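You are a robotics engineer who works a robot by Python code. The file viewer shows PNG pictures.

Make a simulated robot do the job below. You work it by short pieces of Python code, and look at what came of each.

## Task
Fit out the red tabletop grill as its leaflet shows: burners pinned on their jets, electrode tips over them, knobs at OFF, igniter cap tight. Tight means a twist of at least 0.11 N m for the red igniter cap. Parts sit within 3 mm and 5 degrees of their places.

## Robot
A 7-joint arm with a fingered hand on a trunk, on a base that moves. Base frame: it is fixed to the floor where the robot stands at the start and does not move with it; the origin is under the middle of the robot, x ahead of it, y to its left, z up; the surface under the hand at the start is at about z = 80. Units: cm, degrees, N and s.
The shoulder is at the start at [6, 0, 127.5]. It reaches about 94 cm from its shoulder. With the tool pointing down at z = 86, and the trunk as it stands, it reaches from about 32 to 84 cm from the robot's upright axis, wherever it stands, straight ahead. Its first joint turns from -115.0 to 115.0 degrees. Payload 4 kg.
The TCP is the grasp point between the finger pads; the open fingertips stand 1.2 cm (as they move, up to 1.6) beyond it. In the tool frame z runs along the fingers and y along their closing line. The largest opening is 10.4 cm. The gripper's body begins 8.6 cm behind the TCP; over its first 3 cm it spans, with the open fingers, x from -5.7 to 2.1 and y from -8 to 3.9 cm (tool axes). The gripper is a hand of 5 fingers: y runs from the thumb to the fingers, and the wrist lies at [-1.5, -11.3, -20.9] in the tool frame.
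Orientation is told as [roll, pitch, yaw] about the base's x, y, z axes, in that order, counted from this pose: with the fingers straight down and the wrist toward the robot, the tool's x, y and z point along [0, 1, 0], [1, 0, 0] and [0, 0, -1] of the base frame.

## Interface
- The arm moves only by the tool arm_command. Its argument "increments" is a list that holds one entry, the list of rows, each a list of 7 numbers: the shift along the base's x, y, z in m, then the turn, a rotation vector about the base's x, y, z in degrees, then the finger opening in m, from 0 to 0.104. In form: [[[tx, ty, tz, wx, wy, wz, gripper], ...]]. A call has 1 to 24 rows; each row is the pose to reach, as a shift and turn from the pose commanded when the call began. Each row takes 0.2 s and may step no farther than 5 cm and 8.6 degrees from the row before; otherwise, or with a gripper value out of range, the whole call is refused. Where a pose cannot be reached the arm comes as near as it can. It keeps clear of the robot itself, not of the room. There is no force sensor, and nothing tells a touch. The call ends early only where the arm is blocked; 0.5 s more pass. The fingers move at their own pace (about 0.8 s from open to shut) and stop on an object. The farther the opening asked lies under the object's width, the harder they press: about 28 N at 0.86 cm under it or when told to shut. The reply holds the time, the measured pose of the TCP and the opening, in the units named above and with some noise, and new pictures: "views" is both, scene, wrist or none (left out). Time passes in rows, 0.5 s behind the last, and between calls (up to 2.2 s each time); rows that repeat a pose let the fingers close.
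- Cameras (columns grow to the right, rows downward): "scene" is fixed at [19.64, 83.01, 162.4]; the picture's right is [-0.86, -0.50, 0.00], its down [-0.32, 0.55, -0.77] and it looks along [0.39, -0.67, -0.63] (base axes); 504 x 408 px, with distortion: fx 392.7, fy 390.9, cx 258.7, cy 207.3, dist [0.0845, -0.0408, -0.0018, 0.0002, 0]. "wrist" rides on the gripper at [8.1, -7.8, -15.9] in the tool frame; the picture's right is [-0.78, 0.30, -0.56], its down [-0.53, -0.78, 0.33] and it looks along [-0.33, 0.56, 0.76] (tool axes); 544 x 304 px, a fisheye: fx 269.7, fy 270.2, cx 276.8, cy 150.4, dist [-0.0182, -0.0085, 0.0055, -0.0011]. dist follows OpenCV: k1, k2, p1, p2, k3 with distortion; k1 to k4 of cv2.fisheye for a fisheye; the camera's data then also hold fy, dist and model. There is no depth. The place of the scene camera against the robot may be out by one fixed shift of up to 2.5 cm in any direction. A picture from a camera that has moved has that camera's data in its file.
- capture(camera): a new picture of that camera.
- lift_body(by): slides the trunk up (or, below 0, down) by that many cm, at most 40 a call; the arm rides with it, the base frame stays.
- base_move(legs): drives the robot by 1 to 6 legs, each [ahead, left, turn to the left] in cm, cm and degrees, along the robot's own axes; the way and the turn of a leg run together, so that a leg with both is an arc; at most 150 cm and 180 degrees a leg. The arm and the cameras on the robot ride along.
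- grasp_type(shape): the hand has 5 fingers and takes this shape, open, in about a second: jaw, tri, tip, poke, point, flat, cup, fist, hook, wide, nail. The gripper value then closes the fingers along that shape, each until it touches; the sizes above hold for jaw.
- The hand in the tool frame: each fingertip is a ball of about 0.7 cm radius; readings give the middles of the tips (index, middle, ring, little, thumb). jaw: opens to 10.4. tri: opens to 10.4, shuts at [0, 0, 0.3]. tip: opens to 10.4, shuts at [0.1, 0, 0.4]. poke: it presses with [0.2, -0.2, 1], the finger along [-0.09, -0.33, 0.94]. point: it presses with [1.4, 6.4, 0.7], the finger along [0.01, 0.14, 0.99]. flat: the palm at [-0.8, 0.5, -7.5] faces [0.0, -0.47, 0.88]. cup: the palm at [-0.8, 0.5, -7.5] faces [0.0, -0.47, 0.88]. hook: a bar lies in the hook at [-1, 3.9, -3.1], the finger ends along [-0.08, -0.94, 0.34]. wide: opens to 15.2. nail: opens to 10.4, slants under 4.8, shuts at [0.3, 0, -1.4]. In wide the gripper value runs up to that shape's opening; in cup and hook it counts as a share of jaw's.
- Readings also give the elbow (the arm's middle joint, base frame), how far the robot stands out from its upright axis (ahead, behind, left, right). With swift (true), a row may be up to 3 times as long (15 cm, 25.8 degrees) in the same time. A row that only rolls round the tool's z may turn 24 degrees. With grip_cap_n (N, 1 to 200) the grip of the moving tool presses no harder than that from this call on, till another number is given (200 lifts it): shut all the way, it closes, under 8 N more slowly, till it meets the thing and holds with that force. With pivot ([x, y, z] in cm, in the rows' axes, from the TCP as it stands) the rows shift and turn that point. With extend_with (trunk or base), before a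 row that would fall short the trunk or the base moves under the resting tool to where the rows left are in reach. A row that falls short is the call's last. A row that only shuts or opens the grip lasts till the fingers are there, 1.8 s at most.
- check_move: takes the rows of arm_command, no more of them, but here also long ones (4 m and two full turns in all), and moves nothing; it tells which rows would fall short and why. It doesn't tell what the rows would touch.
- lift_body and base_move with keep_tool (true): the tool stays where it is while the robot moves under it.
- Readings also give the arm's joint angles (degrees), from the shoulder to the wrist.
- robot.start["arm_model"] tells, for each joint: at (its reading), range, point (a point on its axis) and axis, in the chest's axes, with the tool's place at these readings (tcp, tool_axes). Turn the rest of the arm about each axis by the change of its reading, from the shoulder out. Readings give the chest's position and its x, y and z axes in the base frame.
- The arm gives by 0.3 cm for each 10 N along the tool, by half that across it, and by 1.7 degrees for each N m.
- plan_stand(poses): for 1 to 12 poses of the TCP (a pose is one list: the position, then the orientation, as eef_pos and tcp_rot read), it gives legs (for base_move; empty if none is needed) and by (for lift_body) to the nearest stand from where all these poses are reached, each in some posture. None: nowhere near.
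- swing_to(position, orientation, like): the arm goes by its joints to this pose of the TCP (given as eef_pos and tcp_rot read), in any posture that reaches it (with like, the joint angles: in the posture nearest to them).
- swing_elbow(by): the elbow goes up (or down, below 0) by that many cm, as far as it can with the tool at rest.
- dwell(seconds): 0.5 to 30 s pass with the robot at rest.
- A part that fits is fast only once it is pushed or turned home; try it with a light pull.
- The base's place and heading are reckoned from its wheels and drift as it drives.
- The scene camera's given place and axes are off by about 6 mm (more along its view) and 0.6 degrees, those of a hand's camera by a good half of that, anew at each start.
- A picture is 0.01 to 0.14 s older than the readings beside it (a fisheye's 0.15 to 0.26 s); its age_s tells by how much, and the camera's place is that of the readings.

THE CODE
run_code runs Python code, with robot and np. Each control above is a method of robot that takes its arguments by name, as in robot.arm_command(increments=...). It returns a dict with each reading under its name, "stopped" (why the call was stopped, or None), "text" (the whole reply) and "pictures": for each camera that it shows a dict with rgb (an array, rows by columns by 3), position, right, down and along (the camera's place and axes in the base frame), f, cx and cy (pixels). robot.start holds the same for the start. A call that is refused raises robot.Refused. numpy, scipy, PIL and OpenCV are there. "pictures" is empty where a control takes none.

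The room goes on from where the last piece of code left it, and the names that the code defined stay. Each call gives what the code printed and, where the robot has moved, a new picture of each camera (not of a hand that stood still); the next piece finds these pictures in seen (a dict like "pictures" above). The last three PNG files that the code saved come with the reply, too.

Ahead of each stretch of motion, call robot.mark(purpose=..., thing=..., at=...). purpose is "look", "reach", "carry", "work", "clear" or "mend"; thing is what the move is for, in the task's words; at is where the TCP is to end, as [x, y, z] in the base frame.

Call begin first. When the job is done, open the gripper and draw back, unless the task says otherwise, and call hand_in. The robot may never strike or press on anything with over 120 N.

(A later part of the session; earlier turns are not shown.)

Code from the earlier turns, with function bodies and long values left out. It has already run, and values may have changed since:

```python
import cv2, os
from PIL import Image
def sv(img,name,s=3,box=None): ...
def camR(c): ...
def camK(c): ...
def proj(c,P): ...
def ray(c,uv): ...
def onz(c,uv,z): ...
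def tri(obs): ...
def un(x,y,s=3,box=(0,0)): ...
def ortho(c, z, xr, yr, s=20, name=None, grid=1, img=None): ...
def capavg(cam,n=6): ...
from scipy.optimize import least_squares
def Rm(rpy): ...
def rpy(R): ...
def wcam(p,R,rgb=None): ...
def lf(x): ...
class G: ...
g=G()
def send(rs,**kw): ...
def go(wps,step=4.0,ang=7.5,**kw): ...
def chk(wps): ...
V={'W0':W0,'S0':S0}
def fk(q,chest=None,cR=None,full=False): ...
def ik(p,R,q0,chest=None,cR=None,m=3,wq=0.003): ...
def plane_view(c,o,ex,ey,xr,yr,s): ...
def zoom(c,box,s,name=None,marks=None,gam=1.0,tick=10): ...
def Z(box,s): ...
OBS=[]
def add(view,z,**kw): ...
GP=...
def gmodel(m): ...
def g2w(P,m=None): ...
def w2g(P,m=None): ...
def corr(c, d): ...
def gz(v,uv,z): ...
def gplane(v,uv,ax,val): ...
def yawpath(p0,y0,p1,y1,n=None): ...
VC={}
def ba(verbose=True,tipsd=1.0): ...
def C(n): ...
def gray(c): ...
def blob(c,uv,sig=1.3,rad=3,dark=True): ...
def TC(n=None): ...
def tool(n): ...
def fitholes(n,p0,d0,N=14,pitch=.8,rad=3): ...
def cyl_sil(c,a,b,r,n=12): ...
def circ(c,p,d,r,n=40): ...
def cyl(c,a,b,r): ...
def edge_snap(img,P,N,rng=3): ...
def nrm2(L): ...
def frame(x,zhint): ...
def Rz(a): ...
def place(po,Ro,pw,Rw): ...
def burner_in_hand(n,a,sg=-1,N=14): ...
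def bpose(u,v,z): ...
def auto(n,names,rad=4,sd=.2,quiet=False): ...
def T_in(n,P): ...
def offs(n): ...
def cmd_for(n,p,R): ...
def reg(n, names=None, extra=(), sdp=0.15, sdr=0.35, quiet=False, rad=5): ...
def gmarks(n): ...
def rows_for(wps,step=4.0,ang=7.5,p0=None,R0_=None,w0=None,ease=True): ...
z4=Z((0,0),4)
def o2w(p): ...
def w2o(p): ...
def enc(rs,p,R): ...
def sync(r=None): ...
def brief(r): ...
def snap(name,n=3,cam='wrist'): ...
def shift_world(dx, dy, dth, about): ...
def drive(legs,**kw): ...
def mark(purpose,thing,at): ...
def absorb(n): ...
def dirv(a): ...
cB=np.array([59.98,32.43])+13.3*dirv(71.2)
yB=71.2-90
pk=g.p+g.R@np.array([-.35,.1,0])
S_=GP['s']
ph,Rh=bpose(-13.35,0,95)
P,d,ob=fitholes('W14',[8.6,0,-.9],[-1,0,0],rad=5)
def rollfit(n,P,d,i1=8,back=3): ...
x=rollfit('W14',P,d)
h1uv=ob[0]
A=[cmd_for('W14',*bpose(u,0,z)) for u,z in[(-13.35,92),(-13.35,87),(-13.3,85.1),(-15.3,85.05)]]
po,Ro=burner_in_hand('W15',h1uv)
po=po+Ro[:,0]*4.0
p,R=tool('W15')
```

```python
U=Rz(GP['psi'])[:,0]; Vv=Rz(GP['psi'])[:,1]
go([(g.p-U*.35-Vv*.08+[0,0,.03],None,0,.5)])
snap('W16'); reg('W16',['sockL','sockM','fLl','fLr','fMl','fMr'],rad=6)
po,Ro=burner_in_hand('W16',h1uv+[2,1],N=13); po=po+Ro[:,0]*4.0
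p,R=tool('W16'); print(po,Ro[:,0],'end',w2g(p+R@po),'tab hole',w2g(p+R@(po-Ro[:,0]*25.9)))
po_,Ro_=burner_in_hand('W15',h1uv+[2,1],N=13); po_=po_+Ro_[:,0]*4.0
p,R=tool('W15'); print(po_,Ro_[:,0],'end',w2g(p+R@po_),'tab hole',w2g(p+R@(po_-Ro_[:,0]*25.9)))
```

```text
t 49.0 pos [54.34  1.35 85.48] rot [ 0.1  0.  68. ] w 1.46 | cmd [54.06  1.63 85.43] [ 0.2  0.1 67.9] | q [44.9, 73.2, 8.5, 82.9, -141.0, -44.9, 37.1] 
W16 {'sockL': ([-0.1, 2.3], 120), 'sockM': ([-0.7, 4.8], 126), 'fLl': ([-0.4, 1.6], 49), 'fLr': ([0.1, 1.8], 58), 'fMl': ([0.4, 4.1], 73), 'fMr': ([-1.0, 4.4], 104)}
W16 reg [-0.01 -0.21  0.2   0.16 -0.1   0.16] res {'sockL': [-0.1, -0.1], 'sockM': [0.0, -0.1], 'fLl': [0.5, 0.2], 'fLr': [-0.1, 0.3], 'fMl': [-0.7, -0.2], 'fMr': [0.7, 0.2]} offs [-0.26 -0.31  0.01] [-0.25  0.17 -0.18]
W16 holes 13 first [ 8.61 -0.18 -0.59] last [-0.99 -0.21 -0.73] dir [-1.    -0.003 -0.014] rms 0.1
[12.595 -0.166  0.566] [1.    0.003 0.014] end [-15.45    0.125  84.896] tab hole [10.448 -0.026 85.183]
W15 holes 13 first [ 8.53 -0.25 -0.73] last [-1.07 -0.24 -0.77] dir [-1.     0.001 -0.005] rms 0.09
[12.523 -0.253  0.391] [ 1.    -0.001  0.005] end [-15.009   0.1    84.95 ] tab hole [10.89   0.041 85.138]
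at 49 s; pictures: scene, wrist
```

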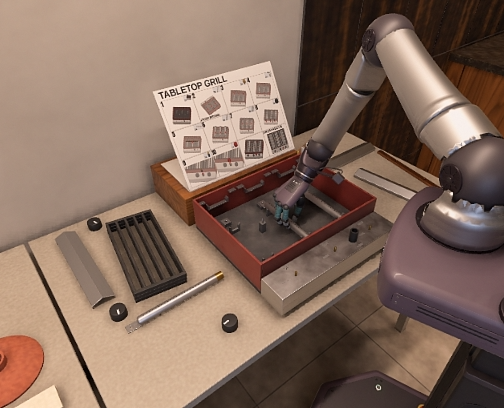

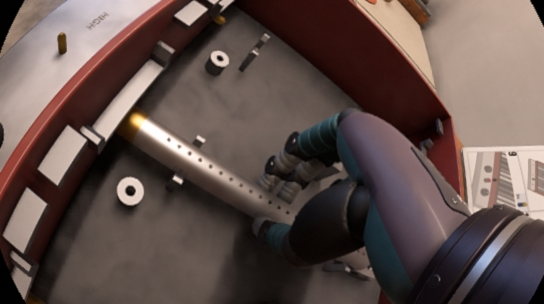

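```python
go([(g.p+U*.4,None,0,.5)])
snap('W17'); reg('W17',['sockL','sockM','fLl','fLr','fMl','fMr'],rad=6,quiet=True)
po,Ro=burner_in_hand('W17',h1uv,N=13); po=po+Ro[:,0]*4.0
p,R=tool('W17'); print(po,Ro[:,0],'end',w2g(p+R@po),'tab hole',w2g(p+R@(po-Ro[:,0]*25.9)))
```

```text
t 50.1 pos [54.45  1.49 85.43] rot [ 0.3  0.1 67.7] w 1.46 | cmd [54.43  1.48 85.43] [ 0.2  0.1 67.9] | q [44.5, 73.4, 8.3, 82.3, -140.9, -45.3, 37.8] 
W17 reg [ 0.06 -0.09  0.3   0.23 -0.36 -0.1 ] res {'sockL': [-0.2, -0.1], 'sockM': [-0.1, -0.2], 'fLl': [-0.1, -0.3], 'fLr': [0.3, 0.4], 'fMl': [0.4, 0.8], 'fMr': [0.4, 0.3]} offs [-0.09 -0.39  0.09] [-0.28 -0.27 -0.22]
W17 holes 13 first [ 8.64 -0.2  -0.71] last [-0.96 -0.22 -0.74] dir [-1.    -0.002 -0.004] rms 0.1
[12.632 -0.196  0.404] [1.    0.002 0.004] end [-15.269   0.093  85.067] tab hole [10.63  -0.003 84.888]
at 50 s; pictures: scene, wrist
```

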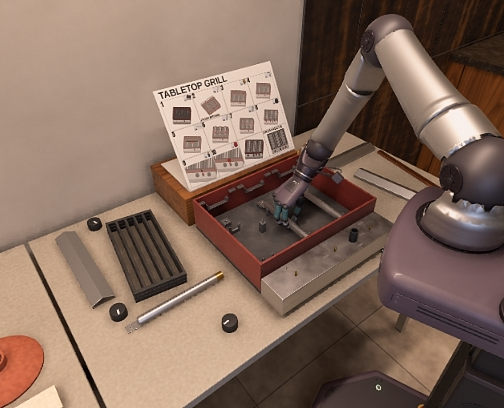

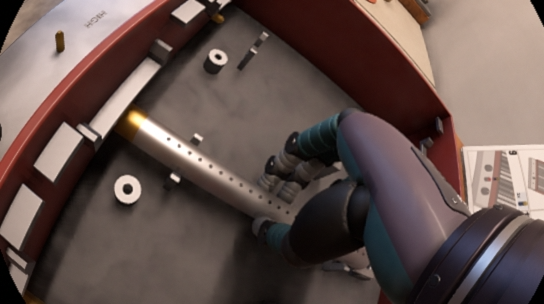

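```python
cA=np.array([72.15,49.95])+13.3*dirv(-112.1); yA=-112.1+90
mark('clear','second burner',g.p+[0,0,10])
go([(None,None,3.4)])
mark('reach','third burner',np.r_[cA,81.6])
go([(g.p+[0,0,3],None,3.4,1.5),(g.p+[1,0,10],None,3.4),((67,7,98),(0,0,-10),3.4)]); snap('W18'); reg('W18',['sockL','padL','fLl','fLr','rLl','rLr'])
zoom(V['W18'],(0,0,400,304),4,'a.png',marks=gmarks('W18'),gam=.7)
```

```text
t 51.7 pos [54.45  1.51 85.39] rot [ 0.3  0.1 67.6] w 3.42 | cmd [54.43  1.48 85.43] [ 0.2  0.1 67.9] | q [44.6, 73.4, 8.3, 82.3, -140.7, -45.2, 37.7] 
t 55.4 pos [67.05  6.88 97.89] rot [  0.    0.  -10.1] w 3.41 | cmd [67.  7. 98.] [ -0.   0. -10.] | q [57.3, 69.7, 54.5, 101.3, -120.5, 32.8, 77.8] 
W18 {'padL': ([2.5, 0.9], 58), 'rLl': ([3.0, 0.9], 62), 'rLr': ([2.8, 1.4], 46)}
W18 reg [-0.14 -0.06 -0.03  0.07 -0.28  0.14] res {'padL': [0.1, 0.0], 'rLl': [-0.3, 0.2], 'rLr': [-0.1, -0.4]} offs [-0.02 -0.23 -0.03] [-0.14 -0.08  0.01]
at 55 s; pictures: scene, wrist, a.png
```

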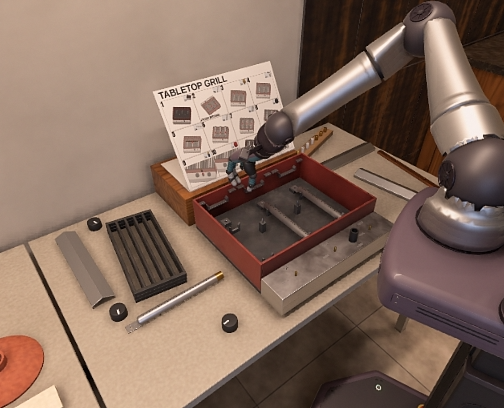

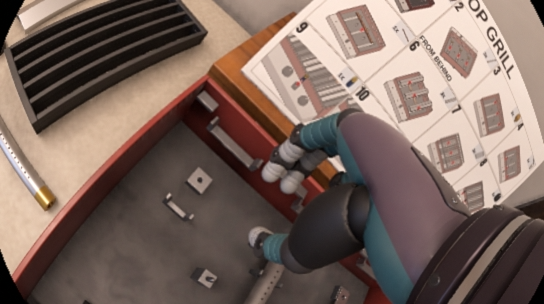

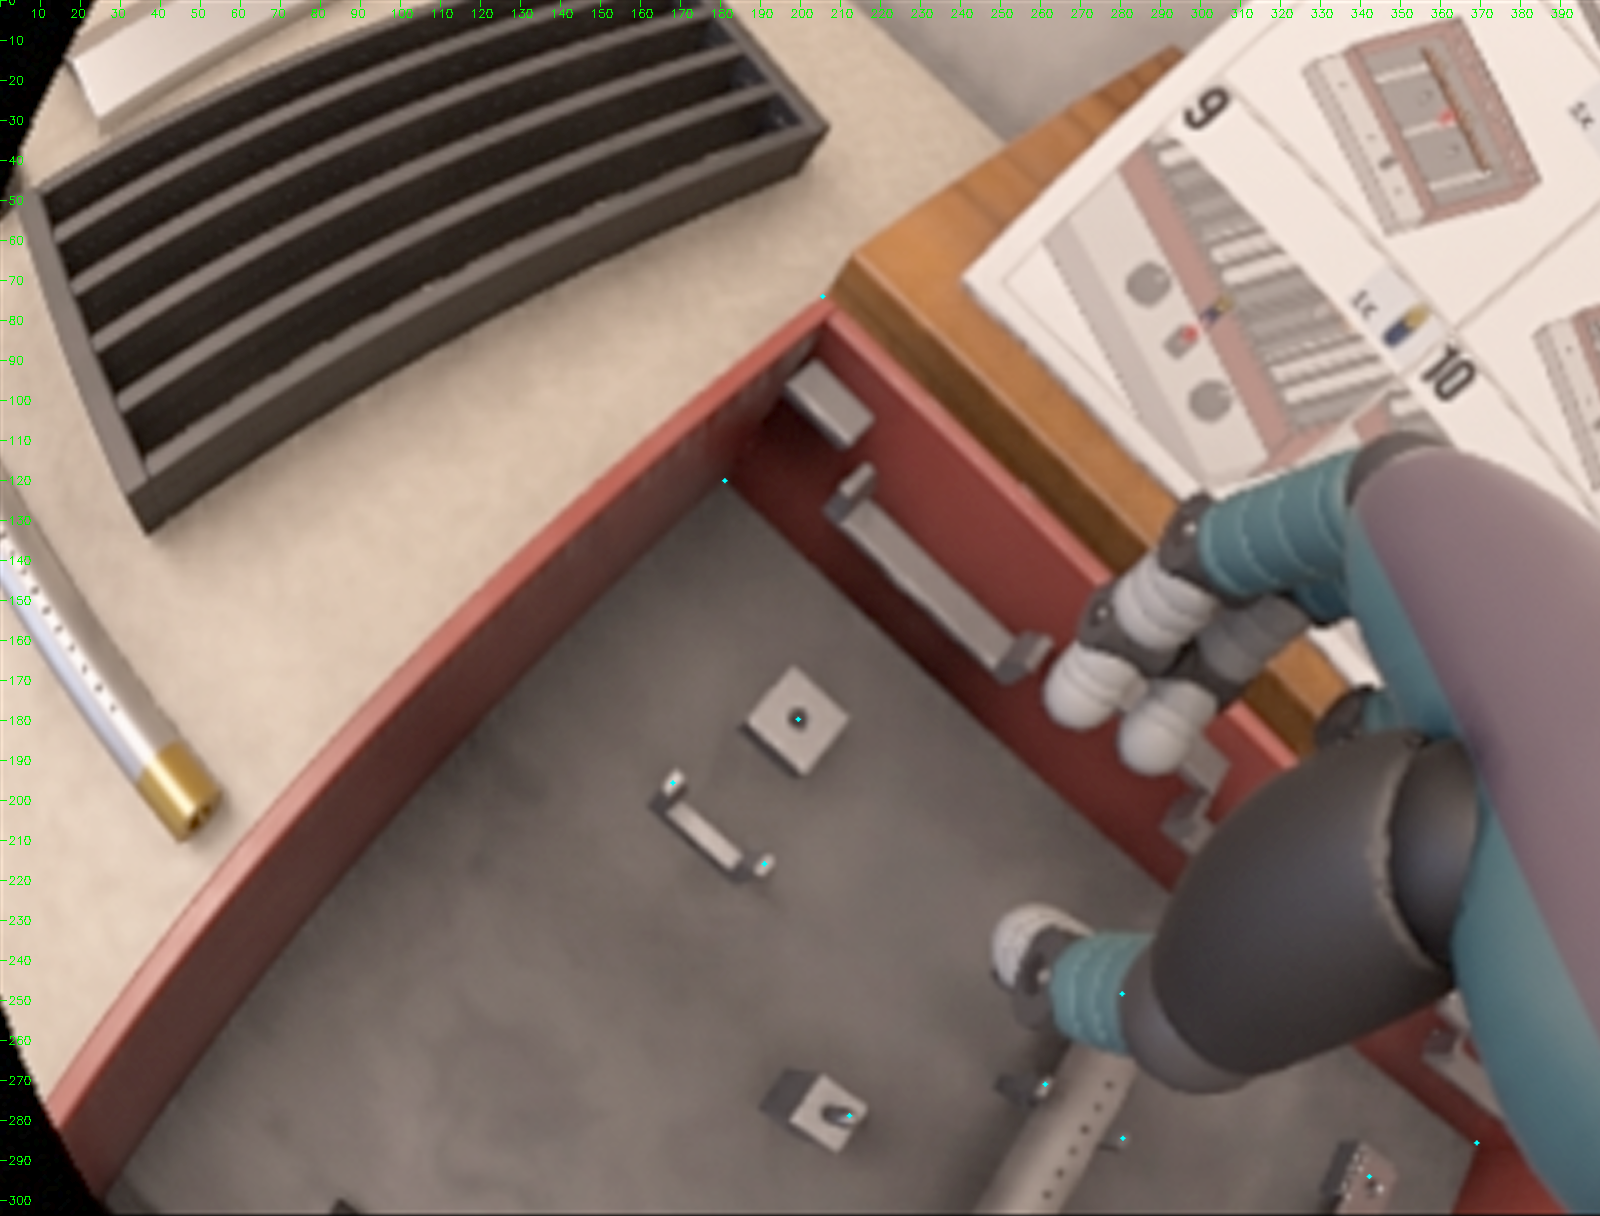

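```python
go([((67.5,28,97),(0,0,-18),3.3),(np.r_[cA,86.5],(0,0,yA),3.3)]); snap('W19')
T=TC('W19'); P,d,ob=fitholes('W19',[9.3,0,4.0],[-1,0,0],rad=5); p,R=tool('W19'); print(p+R@P[0],p+R@P[-1],offs('W19')[0])
zoom(V['W19'],(60,60,340,260),5.5,'a.png',marks=list(ob),gam=1)
```

```text
t 58.9 pos [67.3  37.52 86.41] rot [  0.1   0.2 -22.3] w 3.27 | cmd [67.15 37.63 86.5 ] [  0.    0.  -22.1] | q [13.6, 91.5, 56.5, 87.5, -130.5, 67.2, 116.1] 
W19 holes 14 first [ 8.81 -1.02  1.41] last [-0.94  0.27  4.78] dir [-0.938  0.124  0.324] rms 1.22
[69.637 46.088 85.068] [67.138 36.567 81.711] [-0.109  0.083  0.014]
at 59 s; pictures: scene, wrist, a.png
```

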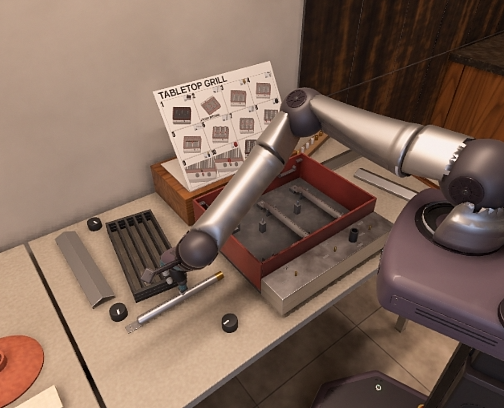

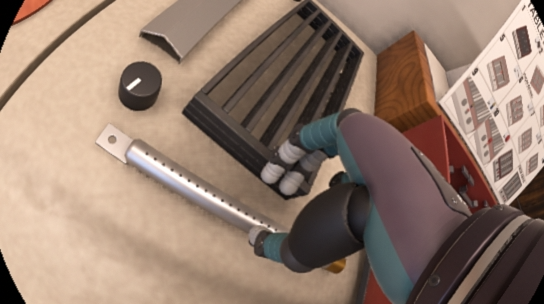

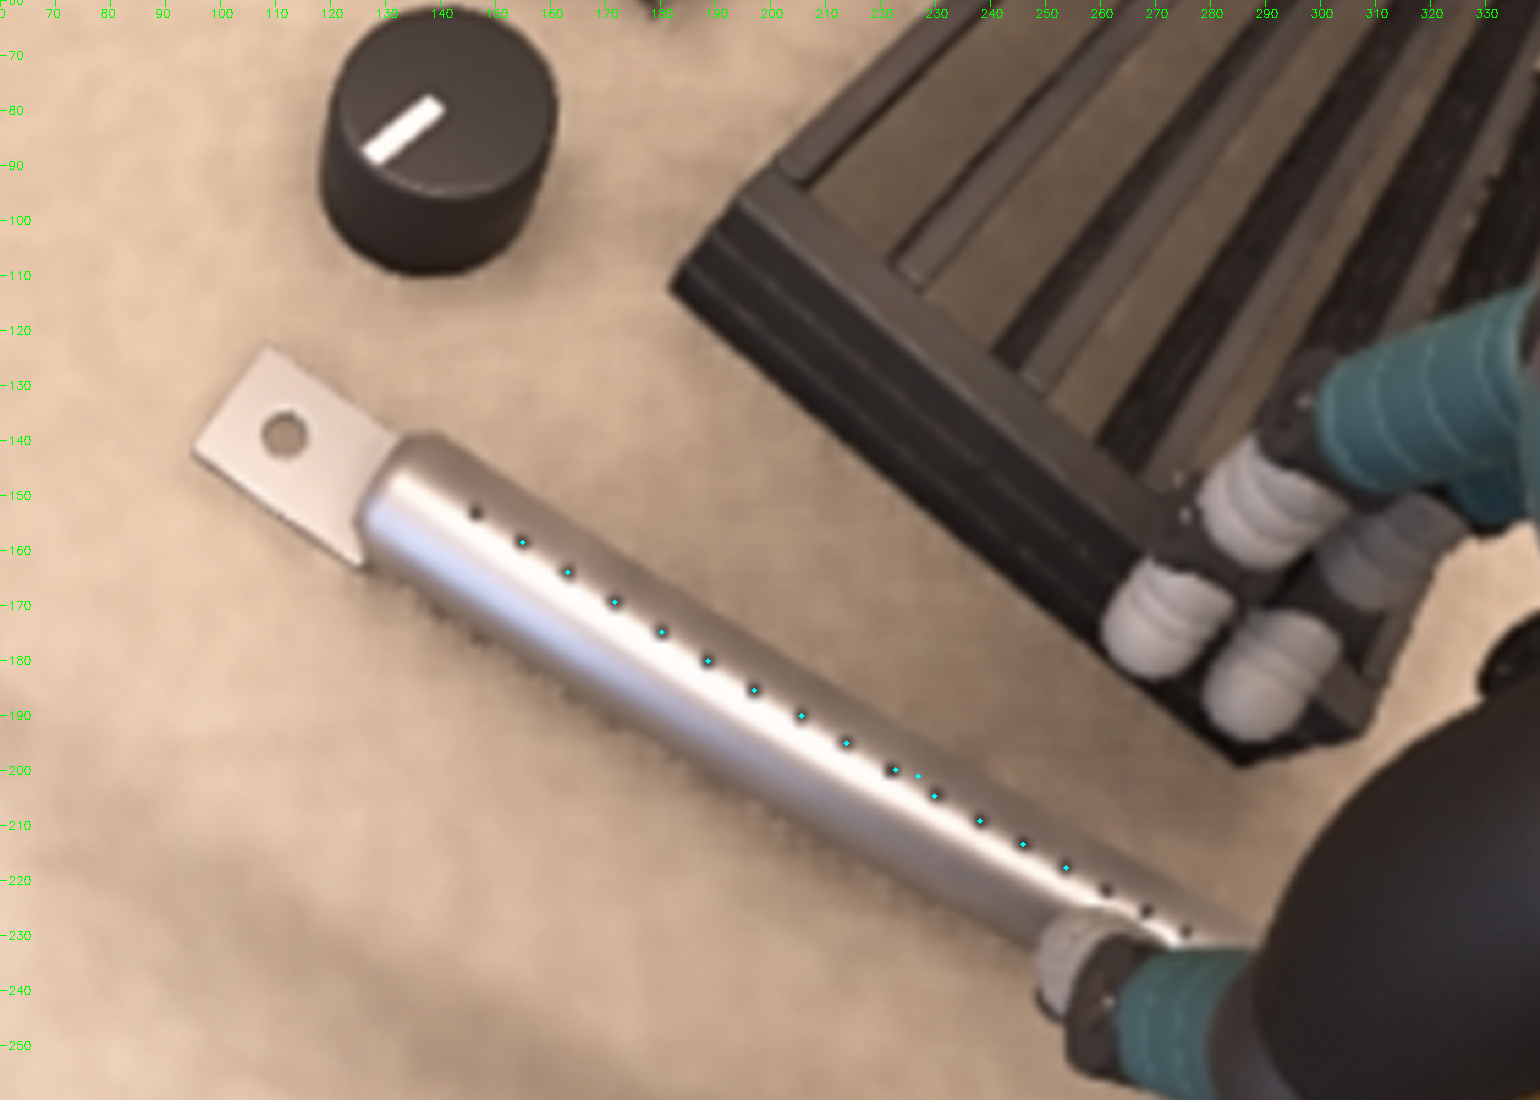

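```python
zz=Z((60,60),5.5)
P,d,ob=fitholes('W19',onz(T,zz(476,512),4.05),[-1,0,0],rad=2); print(p+R@P[0],p+R@P[-1])
th=onz(T,zz(285,435),P[0][2]+2.2-.2); print('tab hole',th,'corners',onz(T,zz(270,343),th[2]),onz(T,zz(192,447),th[2]))
print('grate front edge (tool)',onz(T,zz(741,193),P[0][2]-1.1),onz(T,zz(668,287),P[0][2]+2.2),onz(T,zz(1240,768),P[0][2]+2.2))
c=C('W12'); print([onz(c,Z((60,0),6)(*a),82.4) for a in[(248,775),(141,168),(497,909),(360,258)]])
```

```text
W19 holes 14 first [ 9.64 -0.05  4.  ] last [-0.76 -0.04  3.97] dir [-1.     0.001 -0.003] rms 0.08
[70.841 46.49  82.472] [66.921 36.857 82.519]
tab hole [13.062 -0.052  6.001] corners [14.184  1.053  6.001] [14.212 -1.097  6.001]
grate front edge (tool) [8.965 6.339 2.901] [9.2   6.188 6.201] [-4.409  4.253  6.201]
[array([61.107, 35.592, 82.4  ]), array([66.967, 53.033, 82.4  ]), array([64.016, 29.747, 82.4  ]), array([70.952, 46.775, 82.4  ])]
at 59 s; pictures: none, as the robot has not moved
```

```python
pk=g.p+g.R@np.array([-.15,-.05,0]); pk[2]=81.65
go([(pk,None,3.3,1.5)]); go([(None,None,0)],grip_cap_n=22)
po,Ro=np.array([-12.6,-.2,.3]),frame([-1,0,0],[0,0,-1.])
ph,Rh=bpose(-13.35,S_,95); print(ph,rpy(Rh)); mark('carry','third burner',bpose(-15.2,S_,85.1)[0])
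w=[(pk+[0,0,2],None,0,1.2),(pk+[-1,-.5,14.5],None,0),((63,25,97),(0,0,-66),0),(ph,Rh,0)]
chk(w)
```

```text
t 60.4 pos [66.95 37.57 81.86] rot [ -0.   -0.4 -22.2] w 3.2 | cmd [67.04 37.51 81.65] [  0.    0.  -22.1] | q [11.8, 96.6, 53.9, 83.1, -134.8, 65.3, 118.5] 
t 61.7 pos [67.16 37.3  81.64] rot [ -0.    0.1 -22.3] w 1.69 | cmd [67.04 37.51 81.65] [  0.    0.  -22.1] | q [12.0, 96.7, 54.0, 82.9, -134.4, 64.8, 118.0] 
[61.291 13.724 95.3  ] [   0.       0.    -111.793]
every row is in reach
fingertips at the last pose, as now bent (base frame): [[61.8, 12.2, 94.9], [60.1, 12.8, 94.9], [59.4, 15.5, 101.1], [58.4, 16.0, 101.7], [62.1, 15.4, 95.0]]
at 62 s; pictures: scene, wrist
```

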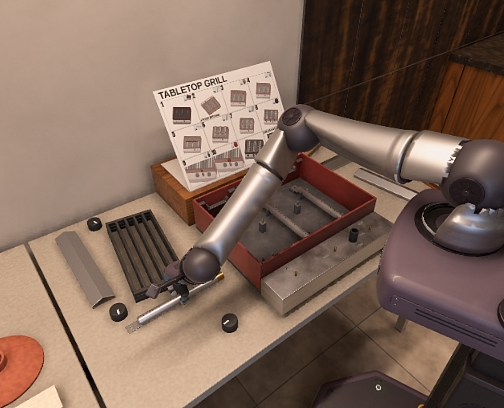

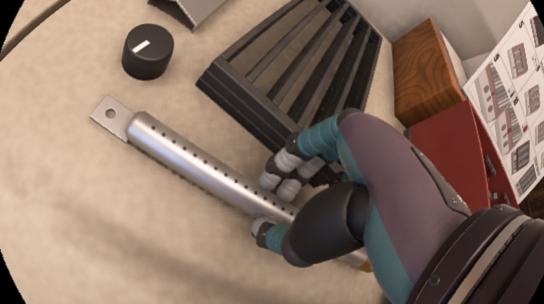

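```python
go(w); snap('W20'); snap('S20',cam='scene'); reg('W20',['padL','rLl','rLr'])
T=TC('W20'); P,d,ob=fitholes('W20',[9.75,-.2,-.8],[-1,0,0],N=13,rad=4)
zoom(V['W20'],(0,0,400,304),4,'a.png',marks=list(ob)+gmarks('W20'),gam=.8)
a=zoom(V['S12'],(95,195,200,310),5); b=zoom(V['S20'],(95,195,200,310),5); Image.fromarray(np.hstack([a,b,cv2.absdiff(a,b)*3])).save('b.png')
```

```text
t 66.5 pos [61.39 13.61 95.46] rot [  -0.1   -0.1 -112.1] w 1.59 | cmd [61.29 13.72 95.3 ] [   0.     0.  -111.8] | q [33.5, 83.8, 63.5, 85.3, -92.9, 99.5, 161.8] 
W20 {'padL': ([1.3, -1.2], 80), 'rLl': ([2.4, -1.0], 59), 'rLr': ([1.8, -1.8], 62)}
W20 reg [-0.16  0.06  0.06 -0.29 -0.09  0.18] res {'padL': [0.1, 0.0], 'rLl': [-0.6, -0.3], 'rLr': [-0.0, 0.3]} offs [-0.02 -0.14 -0.07] [-0.21 -0.11  0.58]
W20 holes 13 first [ 9.76  0.09 -0.85] last [ 0.16 -0.03 -0.75] dir [-1.    -0.013  0.01 ] rms 0.13
at 67 s; pictures: scene, wrist, a.png, b.png
```

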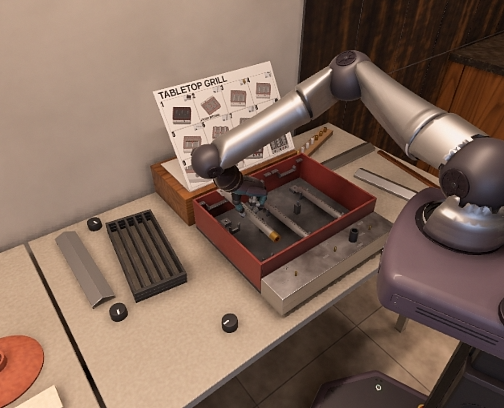

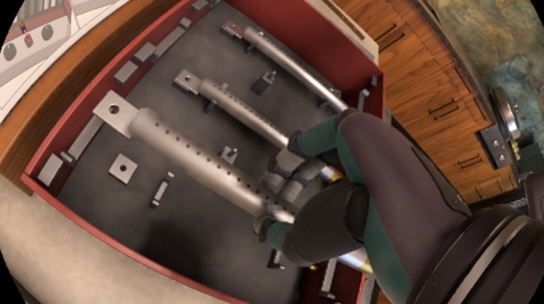

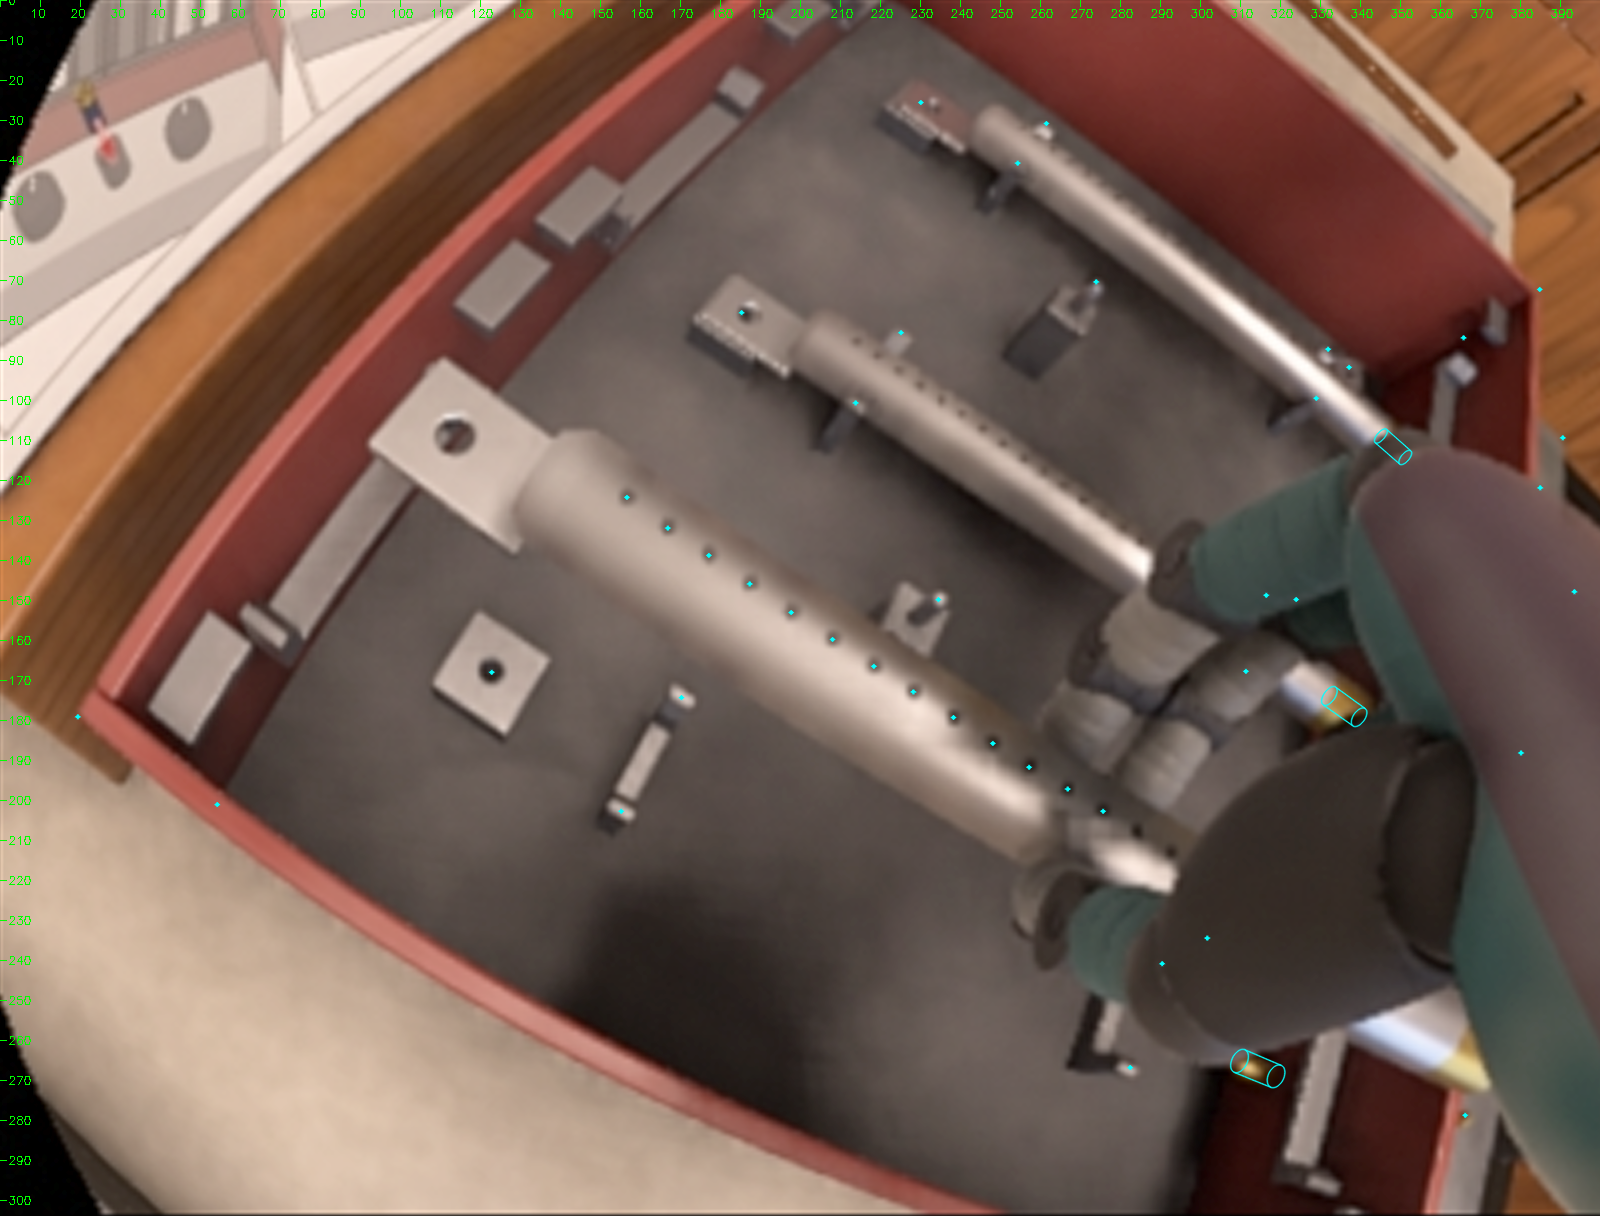

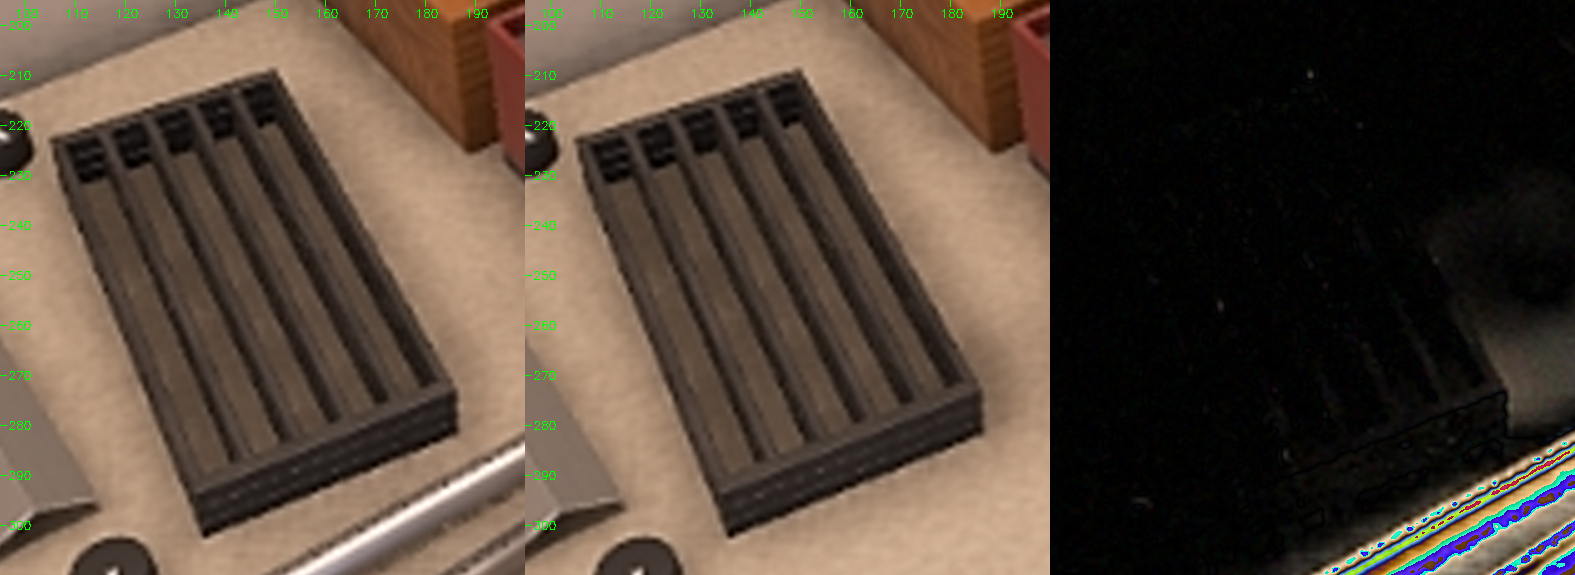

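```python
add('W20',z4,fLl=(1127,1069),rMr=(897,343,.5),rRr=(1042,131,.5),pegR=(1095,289,.5),pegL=(938,599,.4),rimFR=(1532,291,.7),rimBL=(82,712,.7),rMl=(856,406,.5),fRr=(1325,356,.5))
reg('W20',sdp=.25,sdr=.5)
print('M tab',gz('W20',z4(751,312),84.15),'R tab',gz('W20',z4(934,104),84.15))
c=C('W20'); mk=[]
for v in(0,-S_):
    mk+=[circ(c,g2w([GP['padu'],v,84.15]),[0,0,1],.35),proj(c,g2w([[GP['padu']+a,v+b,84.15] for a,b in[(-2,1.1),(1.1,1.1),(1.1,-1.1),(-2,-1.1)]]))]
zoom(V['W20'],(165,10,265,105),13,'a.png',marks=mk,gam=.7)
x=rollfit('W20',P,d,back=.8)
```

```text
W20 reg [-0.25  0.26 -0.11  0.24  0.19  0.15] res {'padL': [0.2, 0.1], 'rLl': [-0.6, -0.3], 'rLr': [-0.1, 0.5], 'fLl': [0.1, -0.1], 'rMr': [0.6, -1.5], 'rRr': [0.4, -0.2], 'pegR': [-0.4, -0.4], 'pegL': [-0.3, 0.6], 'rimFR': [0.5, 1.2], 'rimBL': [-0.4, -0.5], 'rMl': [-0.4, 0.1], 'fRr': [-0.4, -0.2]} offs [-0.07 -0.21 -0.17] [ 0.27 -0.39  0.36]
M tab [10.484 -0.224 84.15 ] R tab [ 10.324 -14.579  84.15 ]
roll 0.6 0.56
at 67 s; pictures: a.png
```

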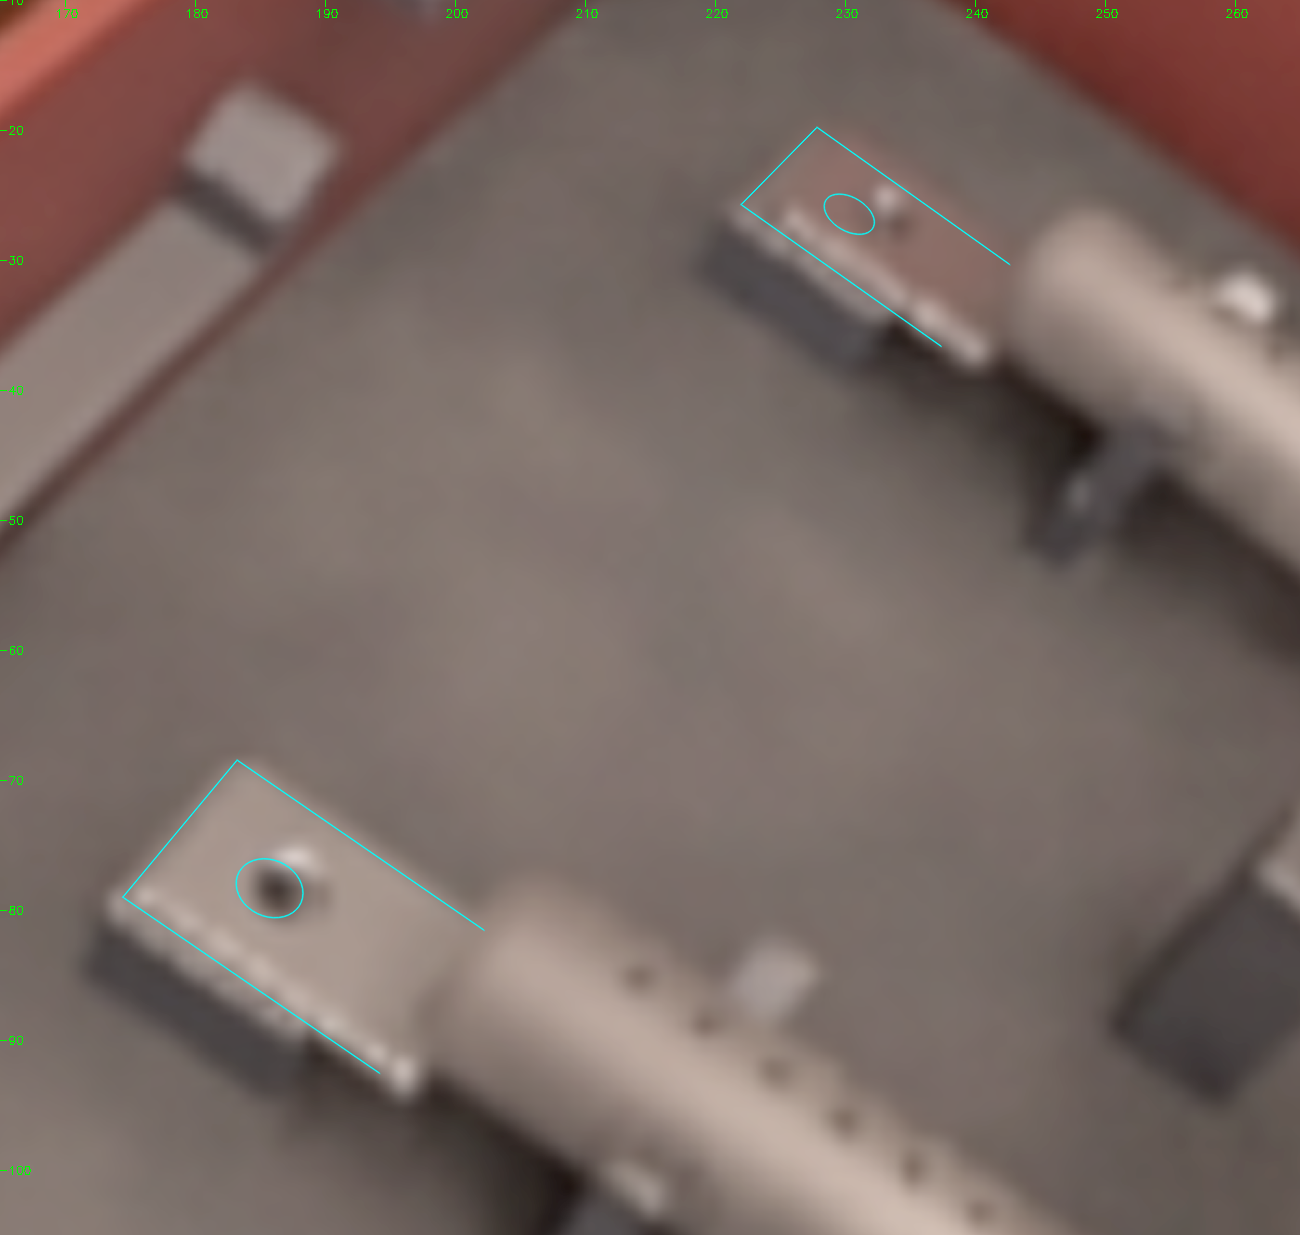

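```python
h1uv=ob[0]
def inhand3(n):
    po,Ro=burner_in_hand(n,h1uv,N=13); th=po+Ro[:,0]*3.42; Ro=frame(-Ro[:,0],[0,0,-1.]); return th+Ro[:,0]*25.82,Ro
po,Ro=inhand3('W20'); print(po,Ro[:,0])
mk=cyl(TC(),po,po-Ro[:,0]*2,1.1); zoom(V['W20'],(320,230,400,290),10,'b.png',marks=mk)
A=[cmd_for('W20',*bpose(u,S_,z)) for u,z in[(-13.3,92),(-13.3,87)]]
go([A[0]+(0,2),A[1]+(0,1.6)]); snap('W21'); reg('W21',['padL','rLl','pegL','pegR'])
po,Ro=inhand3('W21'); p,R=tool('W21'); print(po,Ro[:,0],'end',w2g(p+R@po),'tab hole',w2g(p+R@(po-Ro[:,0]*25.82)))
zoom(V['W21'],(0,0,400,304),4,'a.png',marks=gmarks('W21'),gam=.7)
```

```text
W20 holes 13 first [ 9.76  0.09 -0.85] last [ 0.16 -0.03 -0.75] dir [-1.    -0.013  0.01 ] rms 0.13
[-12.63   -0.191   0.482] [-1.    -0.013  0.01 ]
t 68.3 pos [61.51 13.55 87.17] rot [  -0.2    0.5 -110.9] w 1.59 | cmd [61.36 13.63 87.18] [  -0.3    0.4 -110.7] | q [31.2, 93.0, 58.6, 79.3, -99.3, 93.1, 161.8] 
W21 {'padL': ([-0.1, -4.7], 32), 'rLl': ([0.4, -2.0], 82), 'pegL': ([0.5, -1.0], 33), 'pegR': ([-0.5, 1.2], 45)}
W21 reg [-0.39  0.23 -0.05  0.32  1.06 -0.93] res {'padL': [0.1, 0.4], 'rLl': [-0.6, -1.4], 'pegL': [-0.2, -0.1], 'pegR': [0.7, -0.4]} offs [ 0.14 -0.26 -0.03] [-0.14 -1.39 -0.28]
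W21 holes 13 first [ 9.71 -0.13 -0.82] last [ 0.11 -0.03 -0.74] dir [-1.     0.011  0.008] rms 0.1
[-12.68    0.111   0.467] [-1.     0.011  0.008] end [-13.56   13.504  87.116] tab hole [12.239 14.401 86.579]
at 68 s; pictures: scene, wrist, b.png, a.png
```

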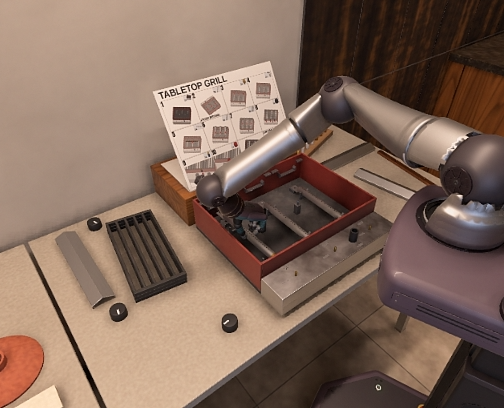

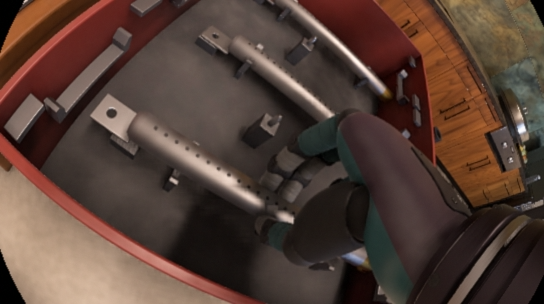

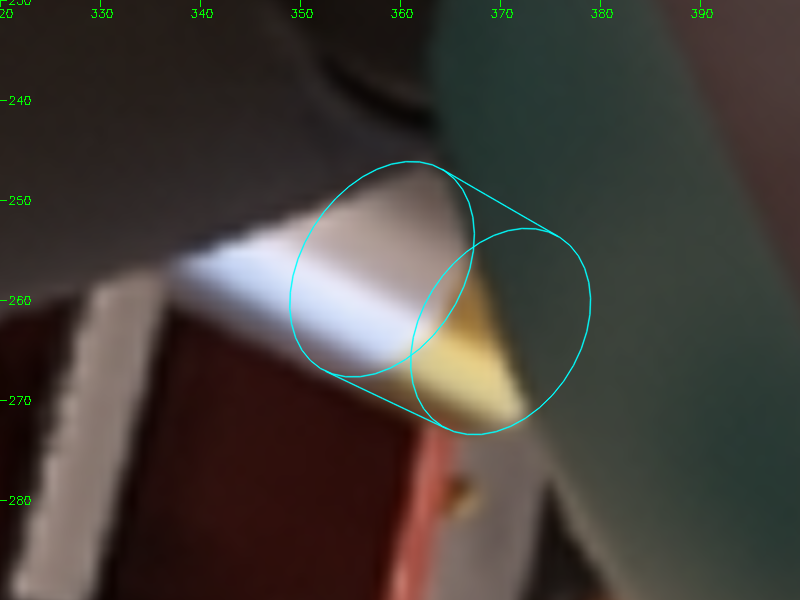

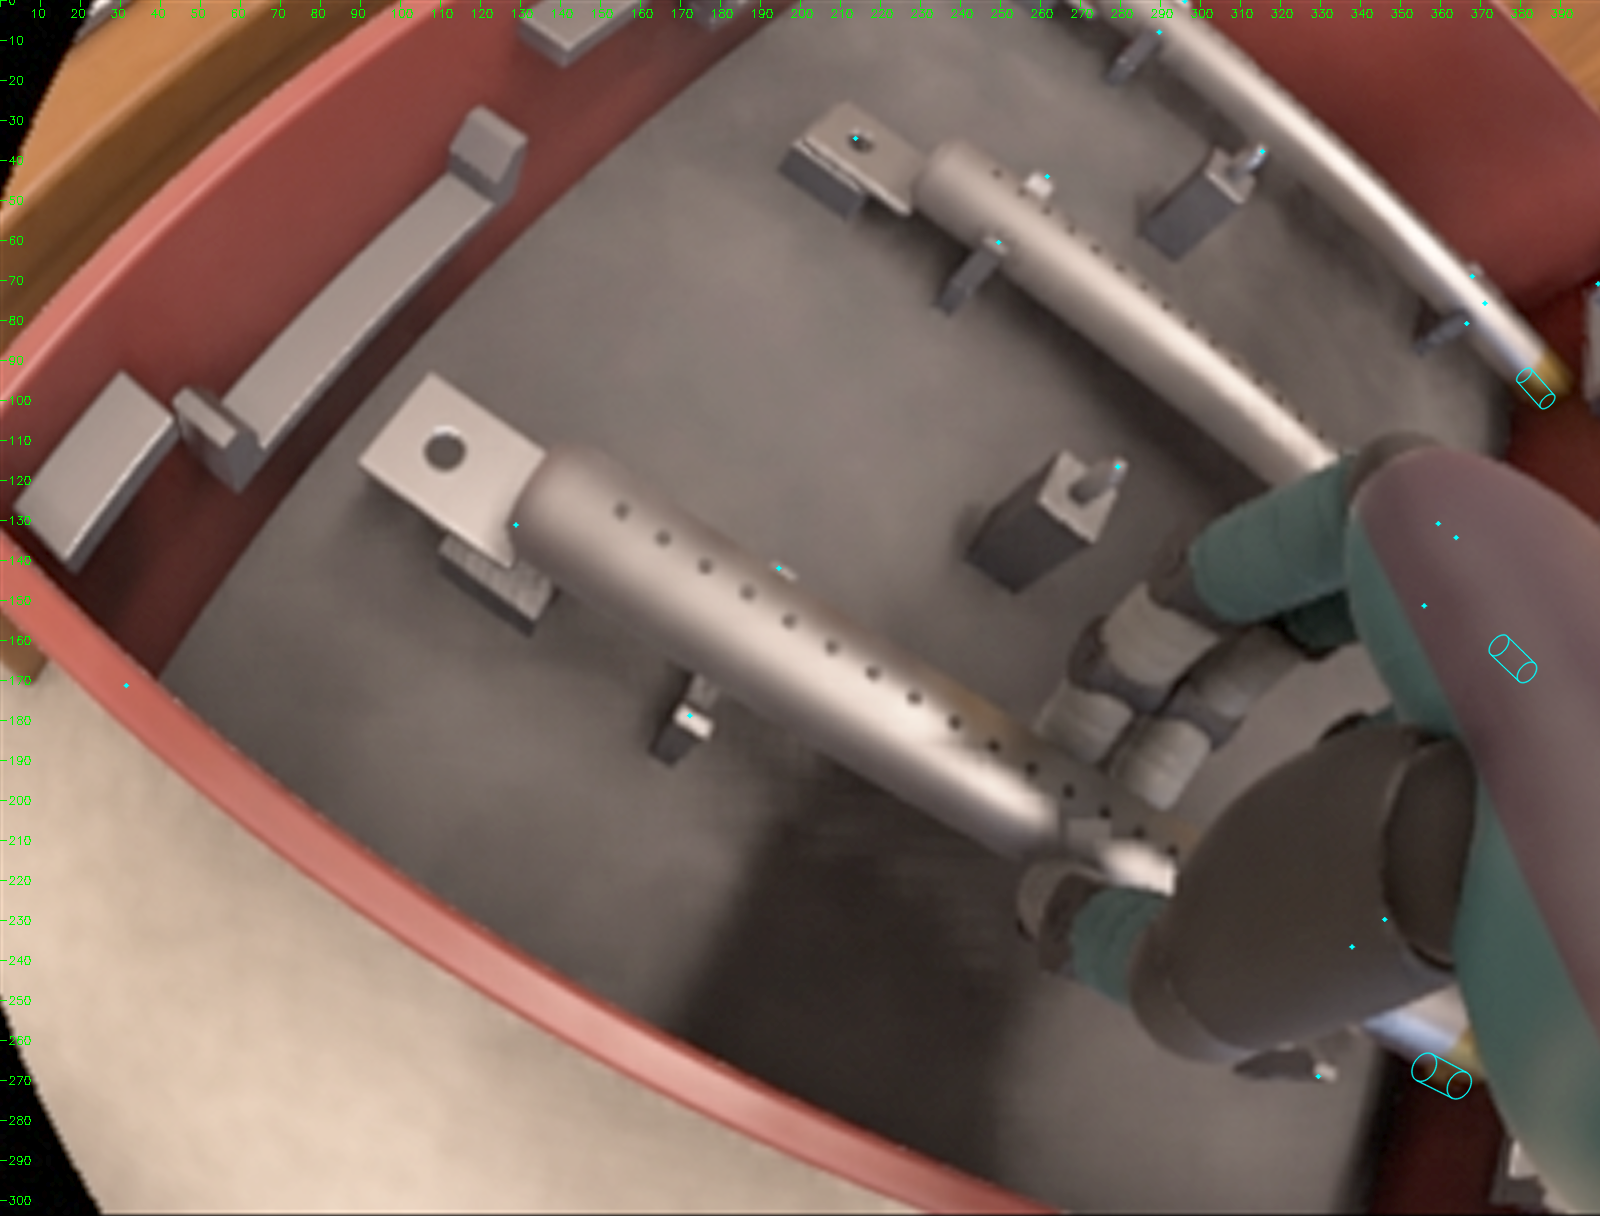

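```python
def drop(n,*ks): OBS[:]=[o for o in OBS if not(o[0]==n and (not ks or o[1] in ks))]
drop('W21'); add('W21',z4,rLl=(693,721),pegL=(1119,466,.4),pegR=(1260,153,.4),rMr=(1039,185,.4),rMl=(995,246,.4),fLl=(1325,1072,.4)); VC['W21']=np.zeros(6); reg('W21',sdp=.25,sdr=.5)
po,Ro=inhand3('W21'); p,R=tool('W21'); print(po,Ro[:,0],'end',w2g(p+R@po),'tab hole',w2g(p+R@(po-Ro[:,0]*25.82)))
A=[cmd_for('W21',*bpose(u,S_,z)) for u,z in[(-13.25,86.6),(-13.25,85.1),(-15.15,85.07)]]
go([A[0]+(0,.7),A[1]+(0,.7)]); mark('work','third burner onto its jet',A[2][0]); go([A[2]+(0,.5)])
snap('W22'); reg('W22',['rLl','pegL','pegR','rMr','rLr'],sdp=.25,sdr=.5)
po,Ro=inhand3('W22'); p,R=tool('W22'); print(po,Ro[:,0],'end',w2g(p+R@po),'tab hole',w2g(p+R@(po-Ro[:,0]*25.82)))
zoom(V['W22'],(0,0,400,304),4,'a.png',marks=gmarks('W22'),gam=.7);zoom(V['W22'],(80,80,200,200),8,'b.png',gam=1)
```

```text
W21 reg [-0.08  0.28 -0.2   0.51  0.25 -0.01] res {'rLl': [0.1, -0.1], 'pegL': [-0.9, 0.5], 'pegR': [-0.4, -0.3], 'rMr': [1.1, -1.0], 'rMl': [0.1, 0.4], 'fLl': [0.2, 0.1]} offs [ 0.04 -0.3  -0.13] [ 0.31 -0.28  0.05]
W21 holes 13 first [ 9.71 -0.13 -0.82] last [ 0.11 -0.03 -0.74] dir [-1.     0.011  0.008] rms 0.1
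[-12.68    0.111   0.467] [-1.     0.011  0.008] end [-13.484  13.65   86.946] tab hole [12.325 14.399 86.948]
t 69.6 pos [61.56 13.51 85.36] rot [  -0.3    0.5 -112.5] w 1.59 | cmd [61.57 13.51 85.33] [  -0.3    0.4 -112.4] | q [30.1, 94.9, 57.5, 76.4, -99.2, 91.9, 162.2] 
t 70.9 pos [59.86 13.94 85.4 ] rot [  -0.3    0.5 -112.6] w 1.55 | cmd [59.8  14.22 85.3 ] [  -0.3    0.4 -112.4] | q [31.2, 94.7, 57.6, 80.3, -99.4, 92.5, 165.2] 
W22 {'rLl': ([0.1, -2.9], 92), 'pegL': ([1.0, -2.1], 32), 'pegR': ([-0.2, 0.3], 44), 'rMr': ([-1.1, 0.1], 56), 'rLr': ([0.9, -2.3], 41)}
W22 reg [-0.11  0.43  0.07  0.81  0.12  0.3 ] res {'rLl': [0.3, 0.2], 'pegL': [-0.5, 0.3], 'pegR': [-0.2, -0.1], 'rMr': [1.0, -0.2], 'rLr': [-0.3, -0.1]} offs [-0.09 -0.11  0.09] [ 0.73 -0.2  -0.17]
W22 holes 13 first [ 9.82 -0.23 -0.78] last [ 0.22 -0.03 -0.73] dir [-1.     0.021  0.005] rms 0.08
[-12.571   0.235   0.433] [-1.     0.021  0.005] end [-14.844  13.679  84.835] tab hole [10.974 14.033 84.858]
at 71 s; pictures: scene, wrist, a.png, b.png
```

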